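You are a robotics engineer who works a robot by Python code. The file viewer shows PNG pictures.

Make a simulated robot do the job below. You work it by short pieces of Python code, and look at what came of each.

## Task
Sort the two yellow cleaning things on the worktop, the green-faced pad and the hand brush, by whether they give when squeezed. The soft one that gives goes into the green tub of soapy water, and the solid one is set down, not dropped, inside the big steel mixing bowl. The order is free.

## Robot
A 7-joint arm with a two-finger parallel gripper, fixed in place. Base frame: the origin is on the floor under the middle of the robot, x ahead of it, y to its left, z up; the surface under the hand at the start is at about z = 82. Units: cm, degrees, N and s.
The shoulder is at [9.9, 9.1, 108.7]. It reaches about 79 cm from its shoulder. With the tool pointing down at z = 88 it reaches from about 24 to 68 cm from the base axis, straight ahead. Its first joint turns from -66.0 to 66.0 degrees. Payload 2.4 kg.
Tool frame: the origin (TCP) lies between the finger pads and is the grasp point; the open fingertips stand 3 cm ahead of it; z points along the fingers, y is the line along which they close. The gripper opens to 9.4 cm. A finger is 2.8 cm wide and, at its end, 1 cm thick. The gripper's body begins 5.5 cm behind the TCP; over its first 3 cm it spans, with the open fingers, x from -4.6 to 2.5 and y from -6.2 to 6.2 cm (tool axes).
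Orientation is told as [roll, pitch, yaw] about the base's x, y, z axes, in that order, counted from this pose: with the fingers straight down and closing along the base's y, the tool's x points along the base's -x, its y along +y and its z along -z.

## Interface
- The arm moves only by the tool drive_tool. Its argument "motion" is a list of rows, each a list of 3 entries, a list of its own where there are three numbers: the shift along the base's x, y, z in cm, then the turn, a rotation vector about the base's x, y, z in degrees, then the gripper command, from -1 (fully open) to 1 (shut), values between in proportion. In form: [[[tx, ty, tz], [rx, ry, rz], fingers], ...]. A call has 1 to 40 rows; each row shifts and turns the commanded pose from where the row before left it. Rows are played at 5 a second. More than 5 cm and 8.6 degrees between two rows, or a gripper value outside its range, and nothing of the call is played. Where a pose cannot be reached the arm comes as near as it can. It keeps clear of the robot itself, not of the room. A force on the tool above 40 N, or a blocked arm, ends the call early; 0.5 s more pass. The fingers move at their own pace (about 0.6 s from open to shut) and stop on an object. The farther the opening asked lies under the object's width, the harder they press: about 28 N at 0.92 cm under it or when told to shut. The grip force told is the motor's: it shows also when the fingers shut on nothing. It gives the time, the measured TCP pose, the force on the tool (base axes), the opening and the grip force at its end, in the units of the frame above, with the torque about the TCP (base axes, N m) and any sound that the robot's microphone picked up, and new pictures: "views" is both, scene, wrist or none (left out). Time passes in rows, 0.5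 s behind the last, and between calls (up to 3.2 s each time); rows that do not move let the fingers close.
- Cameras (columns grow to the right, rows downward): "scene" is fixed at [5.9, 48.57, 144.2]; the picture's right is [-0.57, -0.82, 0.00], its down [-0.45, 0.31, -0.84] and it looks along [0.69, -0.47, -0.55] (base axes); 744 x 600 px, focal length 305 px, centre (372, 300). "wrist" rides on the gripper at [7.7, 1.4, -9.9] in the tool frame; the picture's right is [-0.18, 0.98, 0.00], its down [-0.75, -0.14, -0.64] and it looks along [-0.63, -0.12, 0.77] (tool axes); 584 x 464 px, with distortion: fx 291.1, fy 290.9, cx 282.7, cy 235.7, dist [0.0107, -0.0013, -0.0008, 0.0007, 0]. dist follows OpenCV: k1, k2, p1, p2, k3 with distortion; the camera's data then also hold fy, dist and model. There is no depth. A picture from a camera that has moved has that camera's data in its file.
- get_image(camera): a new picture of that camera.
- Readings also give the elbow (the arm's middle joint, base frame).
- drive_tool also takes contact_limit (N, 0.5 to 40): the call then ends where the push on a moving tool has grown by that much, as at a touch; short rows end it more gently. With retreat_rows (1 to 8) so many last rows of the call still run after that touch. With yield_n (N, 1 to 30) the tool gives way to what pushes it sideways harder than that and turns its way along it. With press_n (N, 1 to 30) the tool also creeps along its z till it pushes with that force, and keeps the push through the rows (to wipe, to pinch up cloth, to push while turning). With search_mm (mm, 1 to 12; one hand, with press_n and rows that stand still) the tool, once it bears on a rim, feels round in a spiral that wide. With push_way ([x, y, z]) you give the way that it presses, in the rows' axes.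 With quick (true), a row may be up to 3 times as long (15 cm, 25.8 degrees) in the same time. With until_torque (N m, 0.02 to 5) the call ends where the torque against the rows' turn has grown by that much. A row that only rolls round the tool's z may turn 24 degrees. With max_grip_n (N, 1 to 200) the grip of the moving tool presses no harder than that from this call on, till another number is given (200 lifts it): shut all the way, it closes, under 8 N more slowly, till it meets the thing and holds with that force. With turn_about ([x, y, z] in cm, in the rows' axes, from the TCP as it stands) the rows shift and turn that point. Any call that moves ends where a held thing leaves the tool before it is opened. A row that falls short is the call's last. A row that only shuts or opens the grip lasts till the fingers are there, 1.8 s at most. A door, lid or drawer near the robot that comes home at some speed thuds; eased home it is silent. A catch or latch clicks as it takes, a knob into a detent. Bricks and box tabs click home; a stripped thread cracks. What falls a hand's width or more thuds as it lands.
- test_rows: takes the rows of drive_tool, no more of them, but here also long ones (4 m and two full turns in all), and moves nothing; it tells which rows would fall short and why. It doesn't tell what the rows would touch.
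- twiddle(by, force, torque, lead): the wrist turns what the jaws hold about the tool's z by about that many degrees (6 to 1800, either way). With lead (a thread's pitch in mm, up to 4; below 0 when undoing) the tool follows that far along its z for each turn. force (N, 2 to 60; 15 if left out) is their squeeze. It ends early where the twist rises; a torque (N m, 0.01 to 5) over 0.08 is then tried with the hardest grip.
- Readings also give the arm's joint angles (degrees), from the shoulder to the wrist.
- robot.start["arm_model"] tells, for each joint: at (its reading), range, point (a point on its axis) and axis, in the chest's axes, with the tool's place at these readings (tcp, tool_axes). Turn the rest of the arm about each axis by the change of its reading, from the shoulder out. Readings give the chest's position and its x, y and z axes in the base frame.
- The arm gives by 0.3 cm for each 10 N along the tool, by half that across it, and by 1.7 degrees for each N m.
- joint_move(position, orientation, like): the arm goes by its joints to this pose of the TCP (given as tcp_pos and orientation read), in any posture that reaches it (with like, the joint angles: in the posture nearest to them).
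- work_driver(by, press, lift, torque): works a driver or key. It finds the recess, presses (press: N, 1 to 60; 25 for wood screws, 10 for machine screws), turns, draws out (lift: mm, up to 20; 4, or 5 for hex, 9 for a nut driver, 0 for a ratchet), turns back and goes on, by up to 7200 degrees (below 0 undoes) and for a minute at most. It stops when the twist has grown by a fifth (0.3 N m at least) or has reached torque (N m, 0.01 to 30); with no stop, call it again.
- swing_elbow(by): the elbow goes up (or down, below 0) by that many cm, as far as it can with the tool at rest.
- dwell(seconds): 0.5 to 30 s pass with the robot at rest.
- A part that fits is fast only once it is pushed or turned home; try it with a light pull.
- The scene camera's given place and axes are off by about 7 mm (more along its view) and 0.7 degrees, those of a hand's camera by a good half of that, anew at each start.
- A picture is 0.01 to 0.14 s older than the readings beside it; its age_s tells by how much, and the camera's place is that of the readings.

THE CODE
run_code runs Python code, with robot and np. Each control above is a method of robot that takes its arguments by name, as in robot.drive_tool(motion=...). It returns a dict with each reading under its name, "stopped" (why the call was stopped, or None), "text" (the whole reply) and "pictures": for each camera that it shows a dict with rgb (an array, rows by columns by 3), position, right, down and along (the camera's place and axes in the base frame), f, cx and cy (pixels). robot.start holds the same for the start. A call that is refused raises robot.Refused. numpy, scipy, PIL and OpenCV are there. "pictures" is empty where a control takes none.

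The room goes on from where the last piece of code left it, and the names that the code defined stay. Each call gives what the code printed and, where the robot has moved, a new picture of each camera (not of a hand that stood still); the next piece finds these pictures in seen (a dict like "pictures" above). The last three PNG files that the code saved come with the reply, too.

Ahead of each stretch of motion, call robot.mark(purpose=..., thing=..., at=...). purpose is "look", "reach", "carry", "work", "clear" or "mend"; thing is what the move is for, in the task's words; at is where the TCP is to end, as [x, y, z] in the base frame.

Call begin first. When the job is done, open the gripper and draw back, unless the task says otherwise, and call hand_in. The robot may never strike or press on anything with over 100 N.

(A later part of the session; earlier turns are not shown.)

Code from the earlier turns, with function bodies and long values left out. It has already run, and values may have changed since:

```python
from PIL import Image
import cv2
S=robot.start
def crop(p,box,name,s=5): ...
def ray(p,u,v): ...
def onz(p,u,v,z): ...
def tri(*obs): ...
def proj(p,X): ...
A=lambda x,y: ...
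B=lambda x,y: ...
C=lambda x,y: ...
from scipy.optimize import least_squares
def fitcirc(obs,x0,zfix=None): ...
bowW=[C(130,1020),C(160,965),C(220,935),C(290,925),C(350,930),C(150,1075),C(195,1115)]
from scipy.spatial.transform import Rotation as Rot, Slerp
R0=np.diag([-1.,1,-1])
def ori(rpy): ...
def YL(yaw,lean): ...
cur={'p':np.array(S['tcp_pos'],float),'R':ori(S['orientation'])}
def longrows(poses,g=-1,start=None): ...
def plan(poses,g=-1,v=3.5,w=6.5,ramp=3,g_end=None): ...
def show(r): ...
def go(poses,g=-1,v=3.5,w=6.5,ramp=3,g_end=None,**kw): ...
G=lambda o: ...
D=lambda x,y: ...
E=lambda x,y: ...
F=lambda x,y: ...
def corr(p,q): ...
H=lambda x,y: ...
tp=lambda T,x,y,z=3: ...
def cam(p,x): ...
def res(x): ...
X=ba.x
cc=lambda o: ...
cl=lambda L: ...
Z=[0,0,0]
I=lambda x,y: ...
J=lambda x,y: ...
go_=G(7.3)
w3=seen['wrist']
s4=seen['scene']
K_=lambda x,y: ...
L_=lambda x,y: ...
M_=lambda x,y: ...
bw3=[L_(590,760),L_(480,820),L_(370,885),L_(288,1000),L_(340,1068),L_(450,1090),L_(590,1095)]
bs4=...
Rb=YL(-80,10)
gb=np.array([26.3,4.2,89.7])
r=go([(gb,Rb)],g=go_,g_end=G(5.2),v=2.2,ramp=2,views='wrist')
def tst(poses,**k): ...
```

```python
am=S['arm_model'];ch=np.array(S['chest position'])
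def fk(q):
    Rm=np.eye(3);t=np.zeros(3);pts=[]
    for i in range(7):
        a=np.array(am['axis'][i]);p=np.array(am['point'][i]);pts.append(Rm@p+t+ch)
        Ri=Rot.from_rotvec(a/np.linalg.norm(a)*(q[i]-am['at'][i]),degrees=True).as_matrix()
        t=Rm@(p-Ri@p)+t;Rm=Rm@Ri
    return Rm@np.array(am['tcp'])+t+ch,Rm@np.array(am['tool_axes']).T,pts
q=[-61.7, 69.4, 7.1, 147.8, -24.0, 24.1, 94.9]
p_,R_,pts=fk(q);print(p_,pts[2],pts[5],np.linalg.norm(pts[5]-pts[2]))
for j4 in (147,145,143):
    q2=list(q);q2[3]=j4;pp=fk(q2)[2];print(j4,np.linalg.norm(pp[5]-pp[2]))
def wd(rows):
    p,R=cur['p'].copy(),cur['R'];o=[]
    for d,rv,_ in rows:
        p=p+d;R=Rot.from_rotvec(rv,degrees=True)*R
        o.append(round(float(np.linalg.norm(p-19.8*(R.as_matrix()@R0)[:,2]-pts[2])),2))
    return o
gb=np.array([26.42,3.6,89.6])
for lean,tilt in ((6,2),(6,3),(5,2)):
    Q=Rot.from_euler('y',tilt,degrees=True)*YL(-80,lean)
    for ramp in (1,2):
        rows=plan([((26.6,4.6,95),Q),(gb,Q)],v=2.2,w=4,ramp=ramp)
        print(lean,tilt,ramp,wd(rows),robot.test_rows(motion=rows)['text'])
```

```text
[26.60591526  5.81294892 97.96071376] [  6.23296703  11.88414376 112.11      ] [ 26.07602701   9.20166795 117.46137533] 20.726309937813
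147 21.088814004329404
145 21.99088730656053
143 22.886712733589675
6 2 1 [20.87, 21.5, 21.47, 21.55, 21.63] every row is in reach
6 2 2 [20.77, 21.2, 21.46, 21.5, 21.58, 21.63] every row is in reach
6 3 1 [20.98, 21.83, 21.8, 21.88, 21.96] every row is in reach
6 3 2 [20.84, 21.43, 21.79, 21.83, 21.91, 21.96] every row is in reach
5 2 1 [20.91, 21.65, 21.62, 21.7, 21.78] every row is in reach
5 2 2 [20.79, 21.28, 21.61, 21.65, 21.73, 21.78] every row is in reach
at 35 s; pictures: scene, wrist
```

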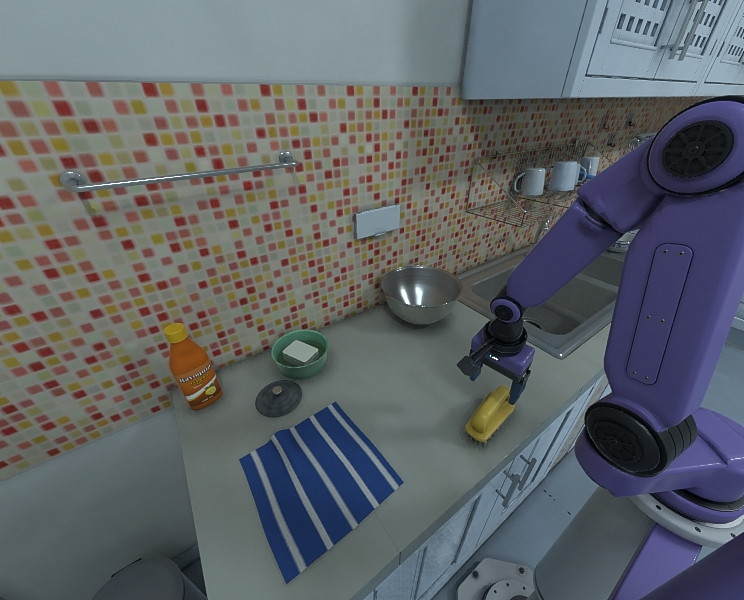

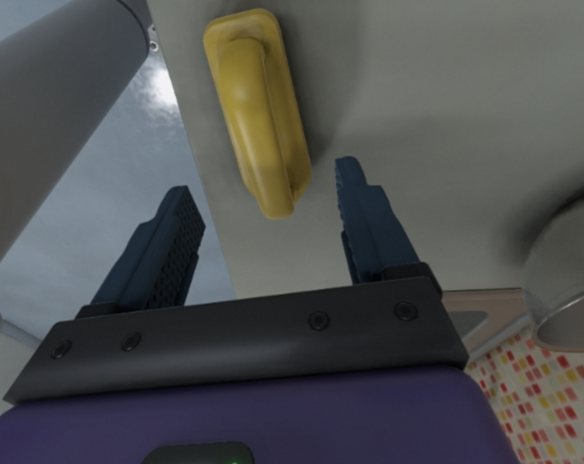

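```python
Qb=Rot.from_euler('y',2,degrees=True)*YL(-80,6)
robot.mark(purpose='reach',thing='hand brush',at=gb.tolist())
r=go([((26.6,4.6,95),Qb),(gb,Qb)],g=go_,g_end=G(5.2),v=2.2,w=4,ramp=2,views='wrist')
Image.fromarray(r['pictures']['wrist']['rgb']).save('a.png')
if r['stopped'] is None and abs(r['ft_force'][2])<3 and np.linalg.norm(np.array(r['tcp_pos'])-gb)<0.6:
    robot.mark(purpose='work',thing='squeeze the hand brush',at=gb.tolist())
    r=robot.drive_tool(motion=[[Z,Z,1]],max_grip_n=8);show(r)
    r=robot.drive_tool(motion=[[Z,Z,1]]*2,max_grip_n=26);show(r)
```

```text
6 rows
{'stopped': None, 't': 37.0, 'tcp_pos': [26.68, 3.53, 89.6], 'orientation': [-2.2, -5.6, -79.6], 'ft_force': [0.5, 0.3, -0.3], 'moment': [0.03, -0.04, 0.01], 'opening': 5.28, 'finger_force': 0.0, 'joint angles': [-64.7, 81.6, 30.3, 144.1, -50.0, 7.8, 112.6], 'elbow': [22.0, 7.09, 135.61]}
{'stopped': None, 't': 39.5, 'tcp_pos': [26.67, 3.53, 89.58], 'orientation': [-2.2, -5.6, -79.6], 'ft_force': [-0.4, 0.1, -0.8], 'moment': [-0.01, 0.0, -0.01], 'opening': 3.05, 'finger_force': 7.6, 'joint angles': [-64.8, 81.7, 30.4, 144.0, -50.0, 7.8, 112.6], 'elbow': [22.0, 7.09, 135.61]}
mean force: [-0.01, 0.12, -0.32]
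{'stopped': None, 't': 40.4, 'tcp_pos': [26.67, 3.53, 89.58], 'orientation': [-2.4, -5.6, -79.7], 'ft_force': [0.0, 0.1, 0.6], 'moment': [0.01, 0.01, -0.01], 'opening': 2.99, 'finger_force': 26.1, 'joint angles': [-64.7, 81.6, 30.4, 144.1, -50.0, 7.8, 112.6], 'elbow': [22.0, 7.09, 135.61]}
mean force: [-0.15, -0.08, -0.18]
at 41 s; pictures: scene, wrist, a.png
```

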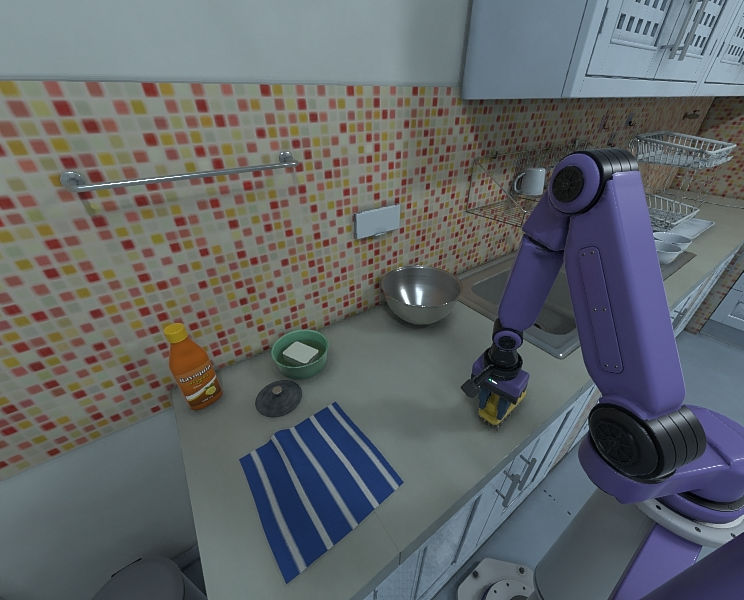

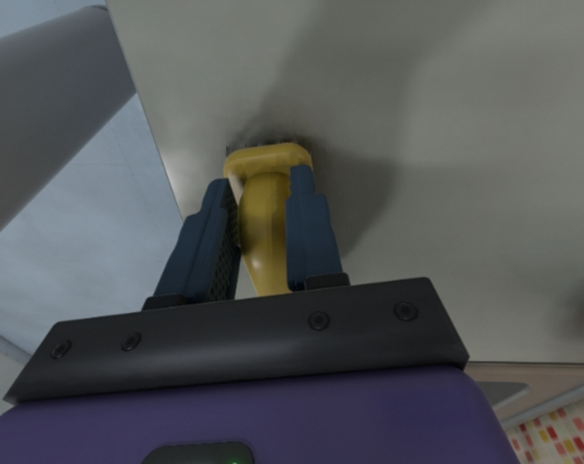

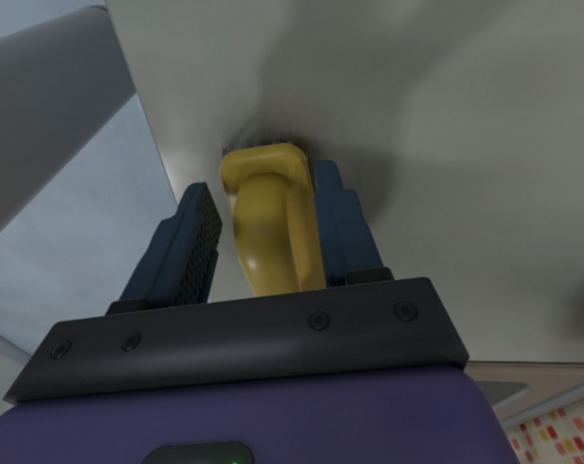

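```python
rz=lambda a:Rot.from_euler('z',a,degrees=True)
Qw=rz(69)*Qb
ps=[((27.6,3.3,93.5),rz(3)*Qb),((43,-3,104.5),rz(36)*Qb),((67.4,-12.1,104),Qw)]
t=robot.test_rows(motion=plan(ps,1,3.2,6,3)+[[[0,0,-3.7],Z,1]]*4)['text'];print(t)
if 'every row' in t:
    robot.mark(purpose='carry',thing='hand brush to the steel bowl',at=[67.4,-12.1,90.5])
    r=go(ps,g=1,v=3.2,w=6,ramp=3)
```

```text
every row is in reach
19 rows
{'stopped': None, 't': 49.0, 'tcp_pos': [67.55, -12.07, 104.02], 'orientation': [-1.8, -5.4, -11.0], 'ft_force': [-2.3, 0.5, 0.5], 'moment': [-0.03, 0.04, -0.04], 'opening': 2.99, 'finger_force': 26.9, 'joint angles': [-4.8, 17.9, 61.4, 34.0, -1.7, 79.1, -1.9], 'elbow': [39.61, -5.01, 123.7]}
at 49 s; pictures: scene, wrist
```

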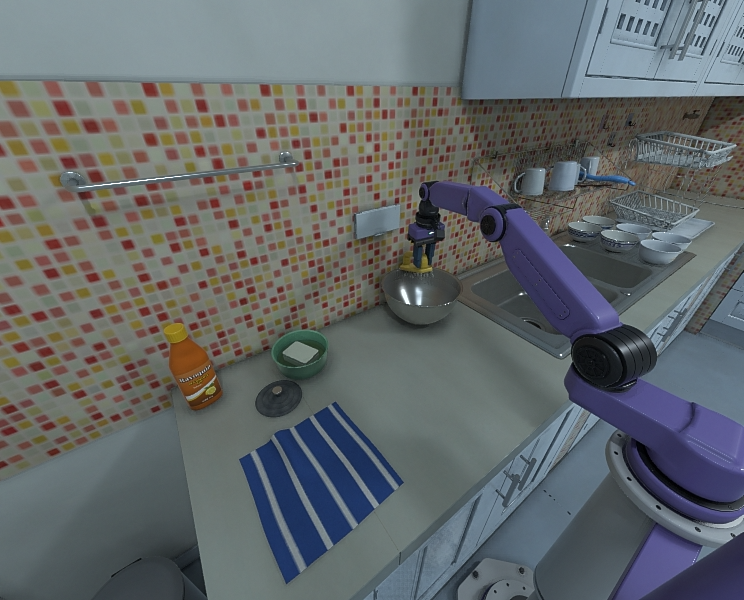

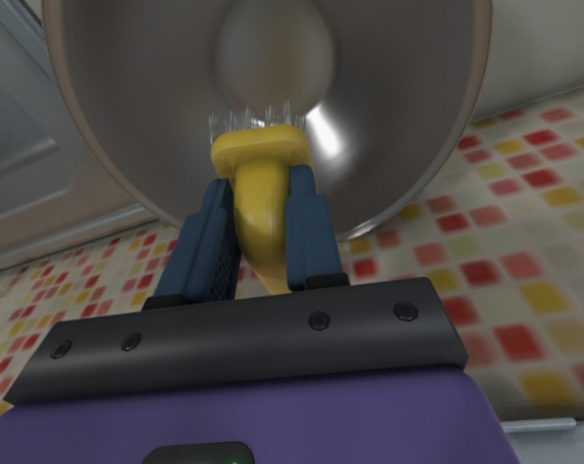

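```python
w4=seen['wrist'];s5=seen['scene']
rim4=[(w4,*q) for q in ((42,10),(46,50),(60,95),(85,140),(120,184),(160,217),(493,10),(489,55),(476,105),(452,152),(415,196),(375,228),(345,241))]
print(fitcirc(cl(rim4)+bw3+bs4+cl(bowW),[68,-13,13,93]))
print(fitcirc(cl(rim4),[68,-13,13,93],93.8))
print('floor',[onz(*cc((w4,*q)),82.4).round(1) for q in ((216,55),(334,50),(275,118),(275,55))])
crop(s5,(380,215,470,330),'a.png',10)
crop(w4,(180,80,360,310),'b.png',5)
```

```text
(array([ 67.44, -12.16,  13.05,  93.93]), array([ 0.16,  0.23,  0.2 ,  0.02, -0.05, -0.08,  0.04,  0.  , -0.01,
       -0.09, -0.17,  0.06, -0.03,  0.16,  0.09,  0.25,  0.05,  0.2 ,
        0.2 ,  0.25,  0.04,  0.08, -0.16, -0.08,  0.04, -0.13, -0.17,
       -0.12, -0.04,  0.18,  0.11,  0.24,  0.08, -0.09, -0.44, -0.42,
       -0.27, -0.28,  0.13, -0.18]))
(array([ 67.35, -12.19,  13.18,  93.  ]), array([ 0.01,  0.1 ,  0.09, -0.06, -0.09, -0.08, -0.01, -0.02, -0.01,
       -0.05, -0.1 ,  0.16,  0.07]))
floor [array([ 64.3, -16.8,  82.4]), array([67.8, -6.6, 82.4]), array([ 71.6, -14. ,  82.4]), array([ 66.2, -11.7,  82.4])]
at 49 s; pictures: a.png, b.png
```

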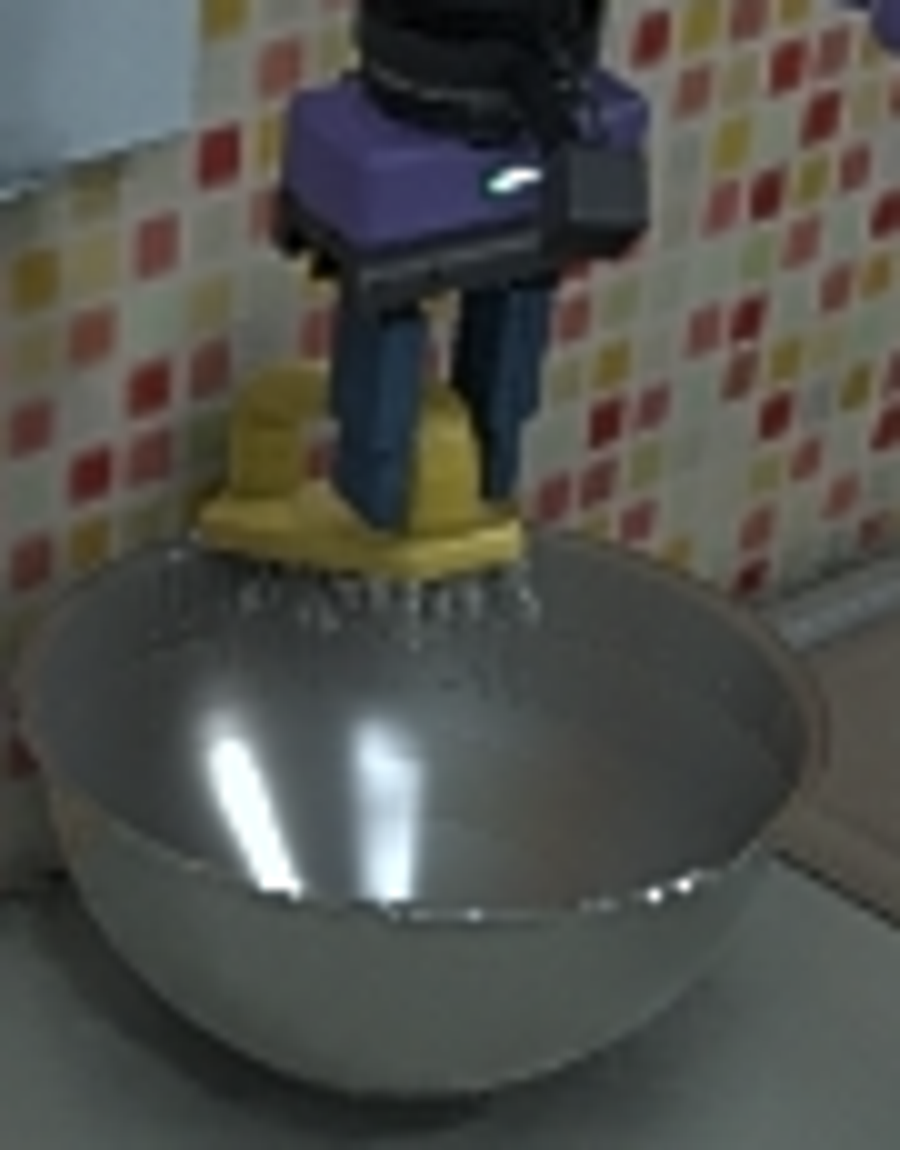

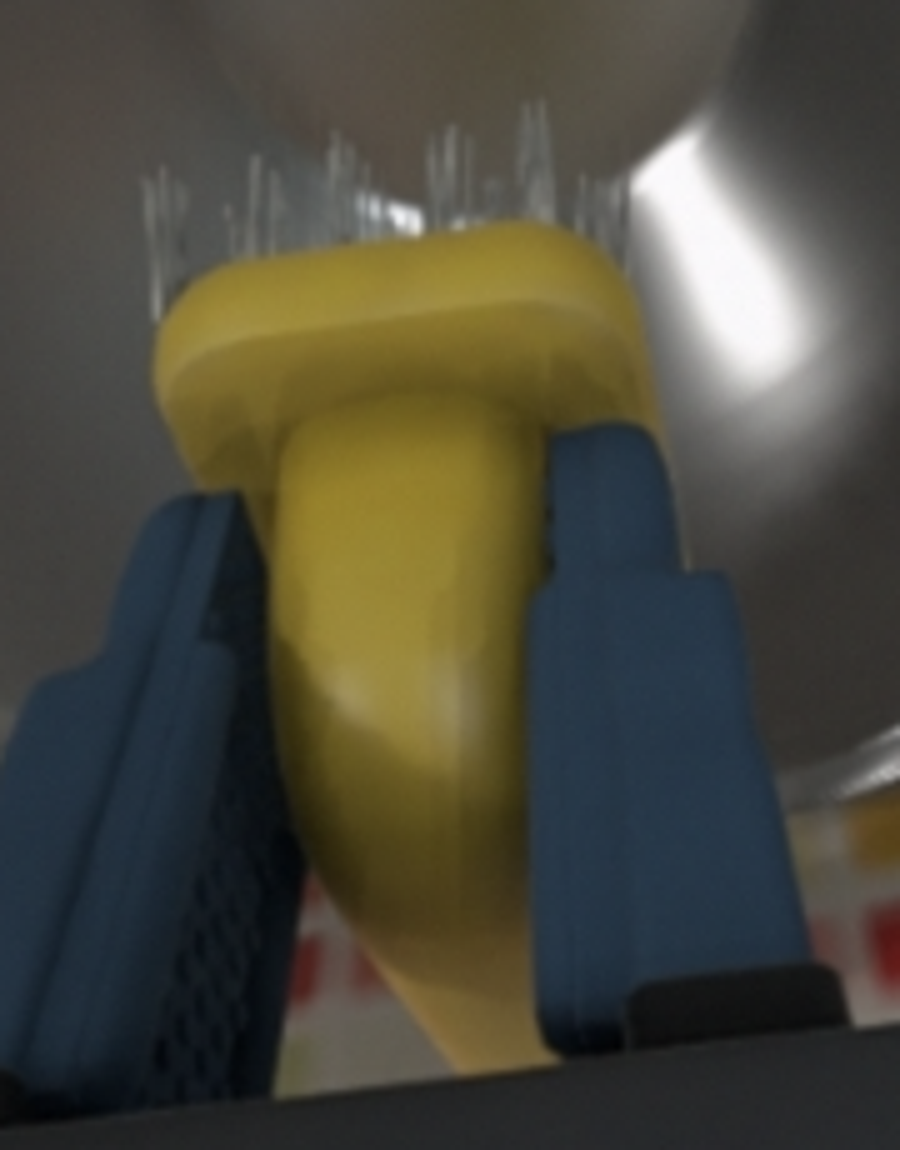

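```python
Tg=(np.array([26.67,3.53,89.58]),ori([-2.4,-5.6,-79.7]).as_matrix()@R0)
Tn=(np.array(r['tcp_pos']),ori(r['orientation']).as_matrix()@R0)
out=np.array([[23.1,9.35,85.2],[23.5,10.2,85.2],[25.3,10.8,85.2],[27.3,11.0,85.2],[27.85,10.1,85.2],[30.38,-0.88,85.2],[29.6,-2.3,85.2],[27.7,-3.5,85.2],[25.3,-2.8,85.2],[24.13,-1.35,85.2],[23.1,9.35,85.2]])+[.25,0,0]
hand=np.array([[26.0,9.3,86],[26.2,8,88.8],[26.4,6,90],[27.75,-1.0,90.2],[27.75,-1.2,86]])
def place(P,th,piv=(0,0,.5)):
    L=(P-Tg[0])@Tg[1];piv=np.array(piv)
    L=Rot.from_euler('y',th,degrees=True).apply(L-piv)+piv
    return Tn[0]+L@Tn[1].T
ims=[];ims2=[]
for th in (0,7,14,21):
    im=np.array(Image.fromarray(s5['rgb']).crop((392,235,442,285)).resize((500,500),Image.BICUBIC))
    im2=np.array(Image.fromarray(w4['rgb']).crop((180,80,360,310)).resize((360,460),Image.BICUBIC))
    for P in (out,hand):
        uv=(proj(cam(s5,X),place(P,th))+.5-[392,235])*10
        cv2.polylines(im,[uv.astype(np.int32)],False,(255,0,0),1)
        uv=(proj(cam(w4,X),place(P,th))+.5-[180,80])*2
        cv2.polylines(im2,[uv.astype(np.int32)],False,(255,0,0),1)
    ims.append(im);ims2.append(im2);print(th,place(out,th)[[2,7]].round(1))
Image.fromarray(np.vstack([np.hstack(ims[:2]),np.hstack(ims[2:])])).save('a.png');Image.fromarray(np.hstack(ims2)).save('b.png')
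```

```text
0 [[ 60.4 -10.4  99.7]
 [ 74.6 -13.4  99.6]]
7 [[ 60.  -10.3 100.6]
 [ 74.  -13.3  98.8]]
14 [[ 59.7 -10.2 101.6]
 [ 73.4 -13.2  98. ]]
21 [[ 59.5 -10.2 102.6]
 [ 72.7 -13.1  97.3]]
at 49 s; pictures: a.png, b.png
```

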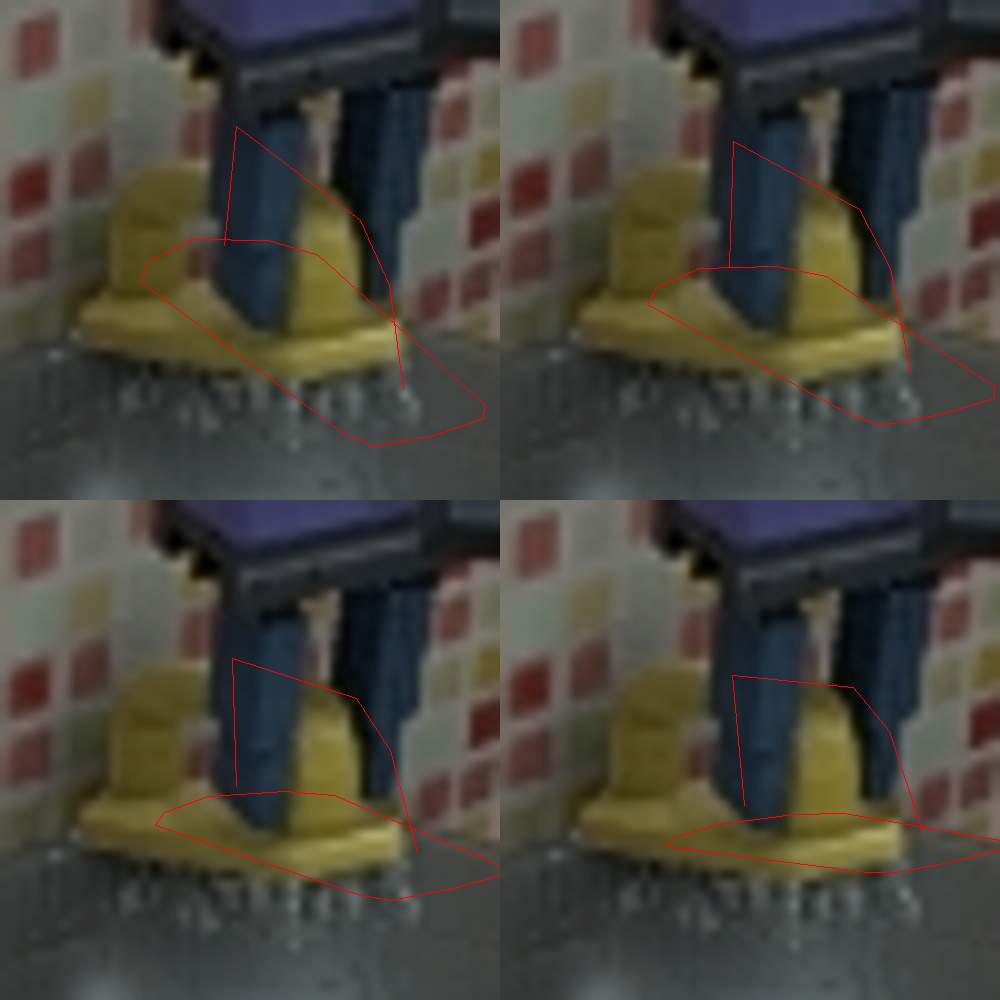

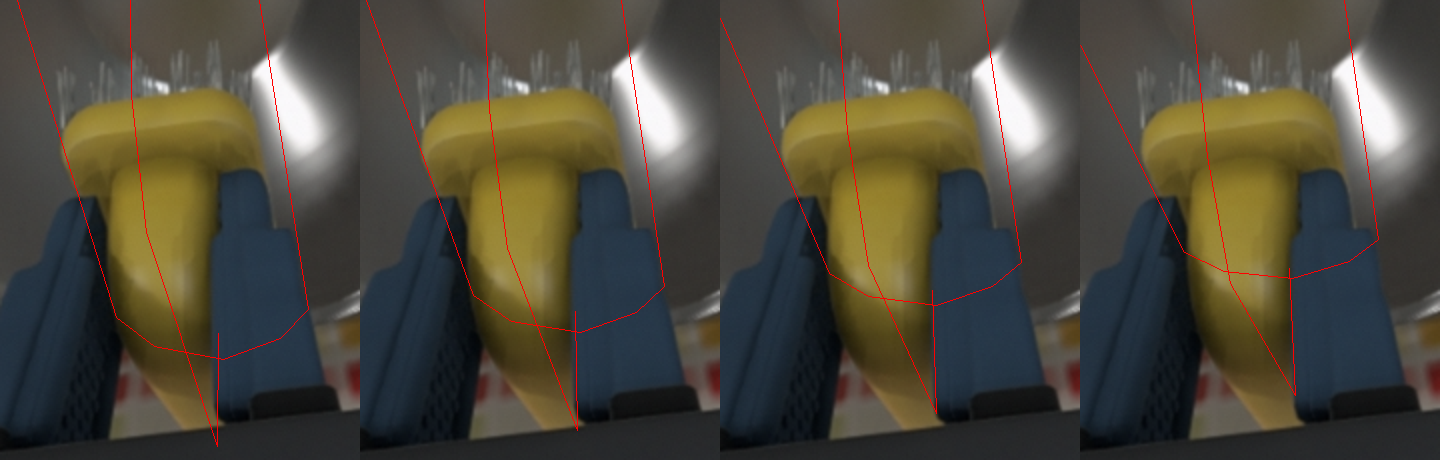

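```python
import os
print(sorted(os.listdir('.'))[:80])
w5=robot.get_image(camera='wrist')['pictures']['wrist'];s6=robot.get_image(camera='scene')['pictures']['scene']
print(np.abs(w5['rgb'].astype(float)-w4['rgb'])[100:300,200:320].mean())
def place2(P,q):
    L=(P-Tg[0])@Tg[1]
    L=Rot.from_rotvec(q[3:6],degrees=True).apply(L)+q[:3]
    return Tn[0]+L@Tn[1].T
Sx=lambda x,y:(s5,392+x/10-.5,235+y/10-.5)
Wx=lambda x,y:(w4,180+x/5-.5,80+y/5-.5)
o=np.array([.25,0,0])
cor=[(Sx(290,358),[27.6,10.85,85.3],.7),(Sx(402,335),[23.45,10.1,85.3],.7),(Sx(76,318),[30.38,-0.88,85.0],1),(Sx(118,185),[28.6,-0.8,89.9],1.2),
     (Wx(185,335),[23.45,10.1,85.4],3),(Wx(585,280),[27.6,10.85,85.4],3),(Wx(290,425),[24.72,9.11,86.0],5),(Wx(520,405),[27.03,9.7,86.0],5)]
def rs(q):
    e=[]
    for (p,u,v),P,s in cor: e+=list((proj(cam(p,X),place2(np.array([P])+o,q))[0]-[u,v])/s)
    return e
f=least_squares(rs,[-4,0,1,0,14,0]);qb=f.x;print(qb.round(2),np.round(f.fun,1))
print(place2(out,qb).round(1))
im=np.array(Image.fromarray(s6['rgb']).crop((392,235,442,285)).resize((700,700),Image.BICUBIC))
im2=np.array(Image.fromarray(w5['rgb']).crop((180,80,360,310)).resize((548,700),Image.BICUBIC))
for P in (out,hand):
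    cv2.polylines(im,[((proj(cam(s5,X),place2(P,qb))+.5-[392,235])*14).astype(np.int32)],False,(255,0,0),1)
    cv2.polylines(im2,[((proj(cam(w4,X),place2(P,qb))+.5-[180,80])*3.044).astype(np.int32)],False,(255,0,0),1)
Image.fromarray(np.hstack([im,im2])).save('a.png')
```

```text
['.link', '.mark', '.new', '.shown', 'a.png', 'b.png', 'c.png', 'now.json', 'pics', 'printed.txt']
7.012902777777778
[-5.43 -0.4   2.73 -5.49 17.6  -2.53] [ 0.7  0.1  1.1  1.3 -0.2  0.7  0.3 -0.8 -0.8  0.3  0.8 -0.   0.9  1.1
  0.7  0.4]
[[ 65.4 -14.4  99.4]
 [ 64.8 -13.7  99.7]
 [ 64.9 -11.9  99.9]
 [ 65.3  -9.9 100.1]
 [ 66.3  -9.7  99.8]
 [ 77.  -10.5  96.5]
 [ 78.1 -11.7  96. ]
 [ 78.5 -13.9  95.5]
 [ 77.1 -15.9  95.6]
 [ 75.4 -16.6  96. ]
 [ 65.4 -14.4  99.4]]
at 53 s; pictures: a.png
```

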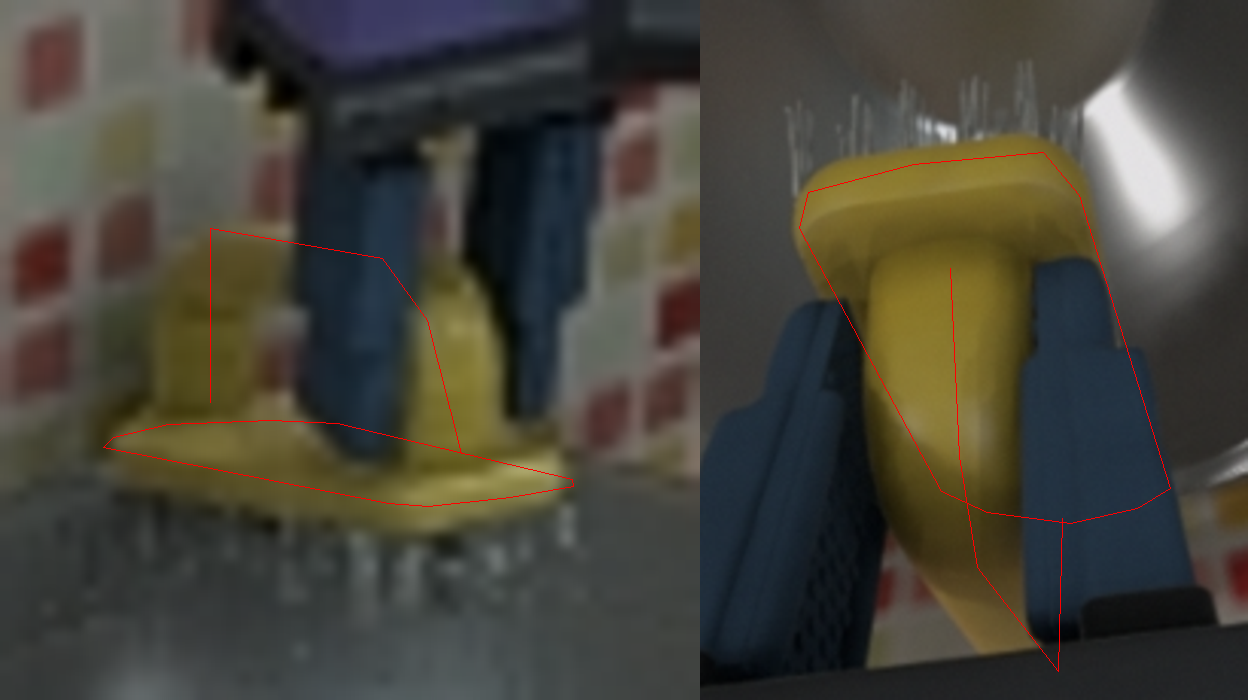

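```python
a=np.array(Image.fromarray(s4['rgb']).crop((372,255,472,335)).resize((700,560),Image.BICUBIC));b=np.array(Image.fromarray(s6['rgb']).crop((372,255,472,335)).resize((700,560),Image.BICUBIC))
ga=cv2.cvtColor(s4['rgb'],cv2.COLOR_RGB2GRAY)[290:330,378:465].astype(np.float32);gb_=cv2.cvtColor(s6['rgb'],cv2.COLOR_RGB2GRAY)[290:330,378:465].astype(np.float32)
print('bowl shift px',cv2.phaseCorrelate(ga,gb_))
Image.fromarray(np.hstack([a,b])).save('a.png')
# gripper body's near lower edge, in tool axes
for uv in ((55,322),(430,278),(3,400),(468,360)):
    o_,d_=ray(cam(w4,X),*uv);o_=Tn[1].T@(o_-Tn[0]);d_=Tn[1].T@d_
    print(uv,(o_+d_*(-5.5-o_[2])/d_[2]).round(1),(o_+d_*(2.0-o_[0])/d_[0]).round(1))
def rs2(q): return rs(np.r_[q[:3],0,q[3],q[4]])
f=least_squares(rs2,[-5,0,2,17,0]);qb=np.r_[f.x[:3],0,f.x[3:]];print(qb.round(2),np.round(f.fun,1))
bot=out.copy();bot[:,2]=82
Lb=(place2(bot,qb)-Tn[0])@Tn[1]
for add in (10,14,17):
    ax=rz(-11).apply([0,1,0]);Q=Rot.from_rotvec(-add*ax,degrees=True)*Qw
    W=Lb@(Q.as_matrix()@R0).T
    print(add,Q.as_euler('xyz',degrees=True).round(1),'tail',W[2].round(1),'nose',W[7].round(1),'mid',((W[2]+W[7])/2).round(2))
```

```text
bowl shift px ((0.09937423433090231, 0.05069093218551046), 0.8727619817521837)
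(55, 322) [ 2.7 -4.4 -5.5] [ 2.  -5.3 -5. ]
(430, 278) [ 2.6  4.5 -5.5] [ 2.   4.8 -5. ]
(3, 400) [-1.3 -9.4 -5.5] [ 2.  -5.2 -7. ]
(468, 360) [-1.3  6.  -5.5] [ 2.   4.7 -7. ]
[-5.46 -0.27  2.62  0.   16.65 -1.86] [ 0.4  1.1  1.1  0.6  0.7  0.8  0.2 -1.  -0.9  1.   1.  -0.5  1.   1.4
  0.9  0.2]
10 [ -2.  -15.6 -10.8] tail [-2.2  0.1 -7.7] nose [11.9 -2.5 -9.4] mid [ 4.84 -1.18 -8.56]
14 [ -2.  -19.6 -10.8] tail [-1.7  0.  -7.9] nose [12.5 -2.6 -8.5] mid [ 5.41 -1.29 -8.19]
17 [ -2.  -22.6 -10.8] tail [-1.3 -0.1 -7.9] nose [13.  -2.7 -7.8] mid [ 5.83 -1.37 -7.89]
at 53 s; pictures: a.png
```

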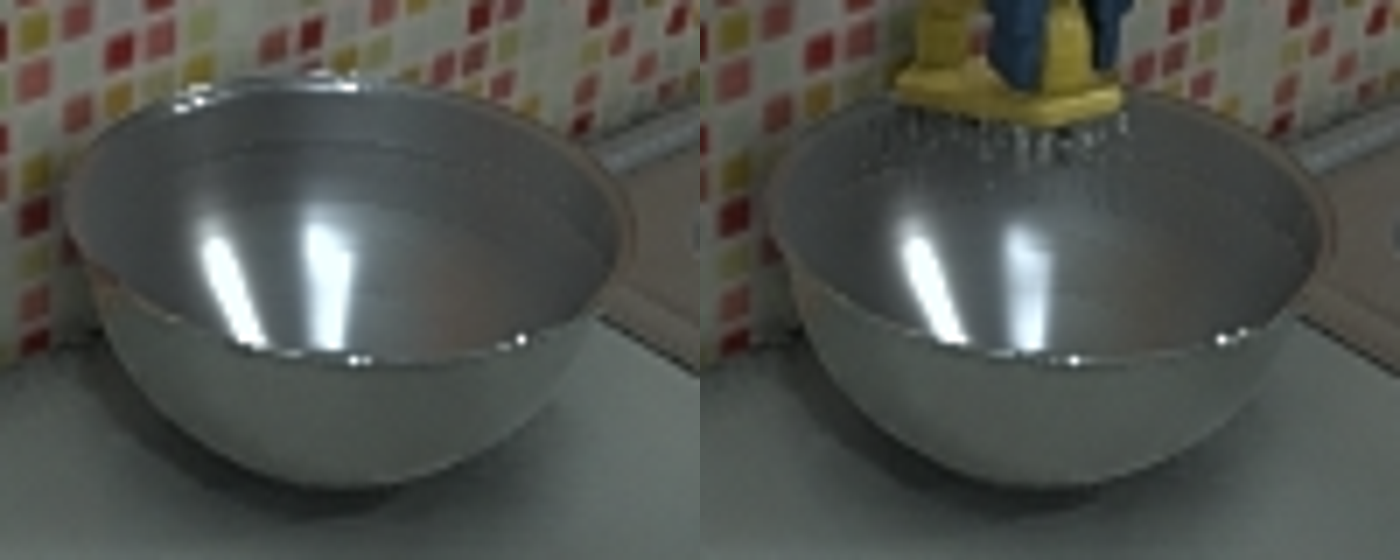

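```python
Qs=Rot.from_rotvec(-14*ax,degrees=True)*Qw
robot.mark(purpose='carry',thing='hand brush into the steel bowl',at=[61.8,-10.9,91.0])
r=go([((62.2,-11.0,100.3),Qs),((61.8,-10.9,93.8),Qs)],g=1,v=1.8,w=4,ramp=2)
```

```text
10 rows
{'stopped': None, 't': 56.2, 'tcp_pos': [61.68, -11.02, 93.71], 'orientation': [-2.2, -19.7, -10.8], 'ft_force': [-1.7, -0.4, 1.2], 'moment': [-0.01, 0.08, 0.04], 'opening': 2.99, 'finger_force': 26.7, 'joint angles': [-25.5, 44.4, 50.1, 82.5, 1.3, 27.5, -8.9], 'elbow': [34.88, -2.0, 128.68]}
at 56 s; pictures: scene, wrist
```

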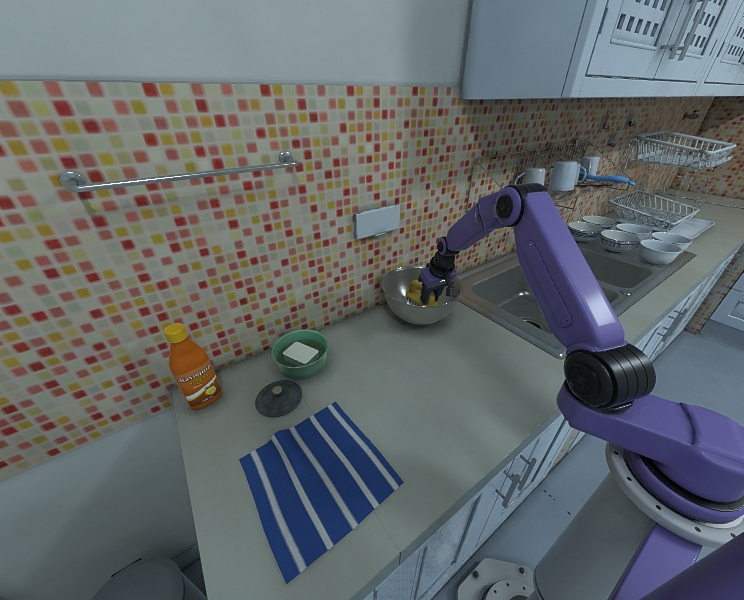

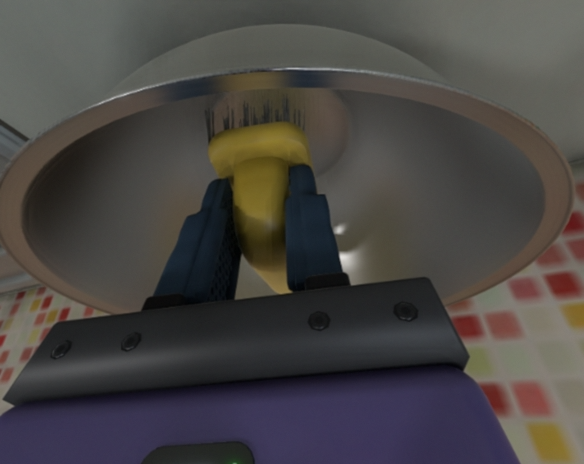

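```python
robot.mark(purpose='carry',thing='set the hand brush down in the steel bowl',at=[61.8,-10.9,90.8])
r=robot.drive_tool(motion=[[[0,0,-0.3],Z,1]]*14,contact_limit=4);show(r);print(r['text'])
```

```text
{'stopped': "stopped in row 2: the force on the tool changed by as much as was asked; the commanded pose now lies on the row's line, as far along as the tool got", 't': 57.9, 'tcp_pos': [61.66, -11.02, 93.87], 'orientation': [-2.1, -19.7, -10.8], 'ft_force': [-2.0, -0.1, 0.0], 'moment': [0.0, 0.06, 0.0], 'opening': 2.99, 'finger_force': 26.6, 'joint angles': [-25.3, 44.1, 50.2, 82.3, 1.3, 27.8, -8.8], 'elbow': [35.08, -1.99, 128.55]}
t: 57.9
tcp_pos: [61.66, -11.02, 93.87]
orientation: [-2.1, -19.7, -10.8]
ft_force: [-2.0, -0.1, 0.0]
moment: [0.0, 0.06, 0.0]
opening: 2.99
finger_force: 26.6
joint angles: [-25.3, 44.1, 50.2, 82.3, 1.3, 27.8, -8.8]
elbow: [35.08, -1.99, 128.55]
joints allow a turn about the tool's z of: [180.0, -180.0]
chest position: [-0.12, 0.08, 112.11]
chest axes: [[1.0, 0.0, 0.0], [0.0, 1.0, 0.0], [0.0, 0.0, 1.0]]
stopped in row 2: the force on the tool changed by as much as was asked; the commanded pose now lies on the row's line, as far along as the tool got
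at 58 s; pictures: scene, wrist
```

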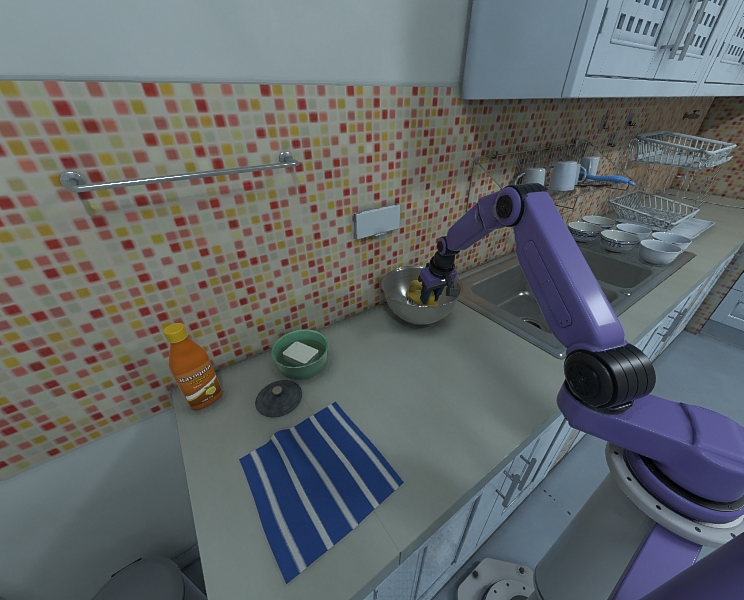

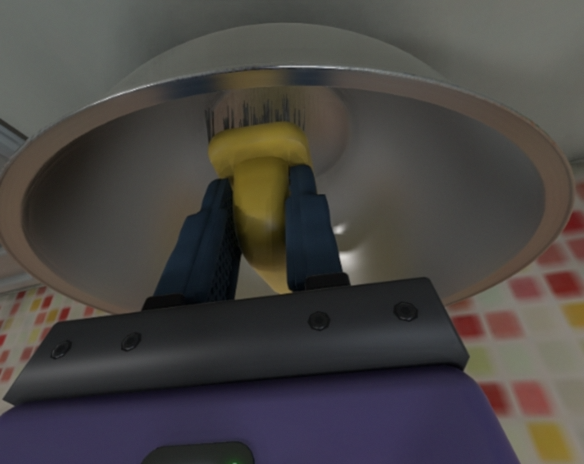

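```python
d=robot.dwell(seconds=1.5);print(d['text'])
s7=robot.get_image(camera='scene')['pictures']['scene'];w7=robot.get_image(camera='wrist')['pictures']['wrist']
Tn=(np.array(d['tcp_pos']),ori(d['orientation']).as_matrix()@R0)
im=np.array(Image.fromarray(s7['rgb']).crop((378,250,468,330)).resize((1260,1120),Image.BICUBIC))
Image.fromarray(im).save('a.png')
for P in (out,hand,bot):
    cv2.polylines(im,[((proj(cam(s7,X),place2(P,qb))+.5-[378,250])*14).astype(np.int32)],False,(255,0,0),1)
Image.fromarray(im).save('b.png')
crop(w7,(170,55,380,310),'c.png',5)
print(place2(bot,qb).round(1))
```

```text
t: 63.2
tcp_pos: [61.67, -11.01, 93.87]
orientation: [-2.1, -19.8, -10.7]
ft_force: [-1.0, 0.9, 0.4]
mean force: [-1.34, 0.37, 0.01]
moment: [0.02, 0.0, -0.02]
opening: 2.99
finger_force: 26.7
joint angles: [-25.3, 44.2, 50.1, 82.4, 1.3, 27.6, -8.8]
elbow: [35.08, -1.99, 128.55]
chest position: [-0.12, 0.08, 112.11]
chest axes: [[1.0, 0.0, 0.0], [0.0, 1.0, 0.0], [0.0, 0.0, 1.0]]
[[ 60.6 -13.6  86. ]
 [ 59.9 -12.9  86. ]
 [ 60.  -11.   86. ]
 [ 60.5  -9.1  86. ]
 [ 61.5  -8.9  86. ]
 [ 72.7 -10.2  85.5]
 [ 73.7 -11.4  85.4]
 [ 74.2 -13.6  85.4]
 [ 72.8 -15.6  85.4]
 [ 71.  -16.2  85.5]
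 [ 60.6 -13.6  86. ]]
at 64 s; pictures: scene, wrist, a.png, b.png, c.png
```

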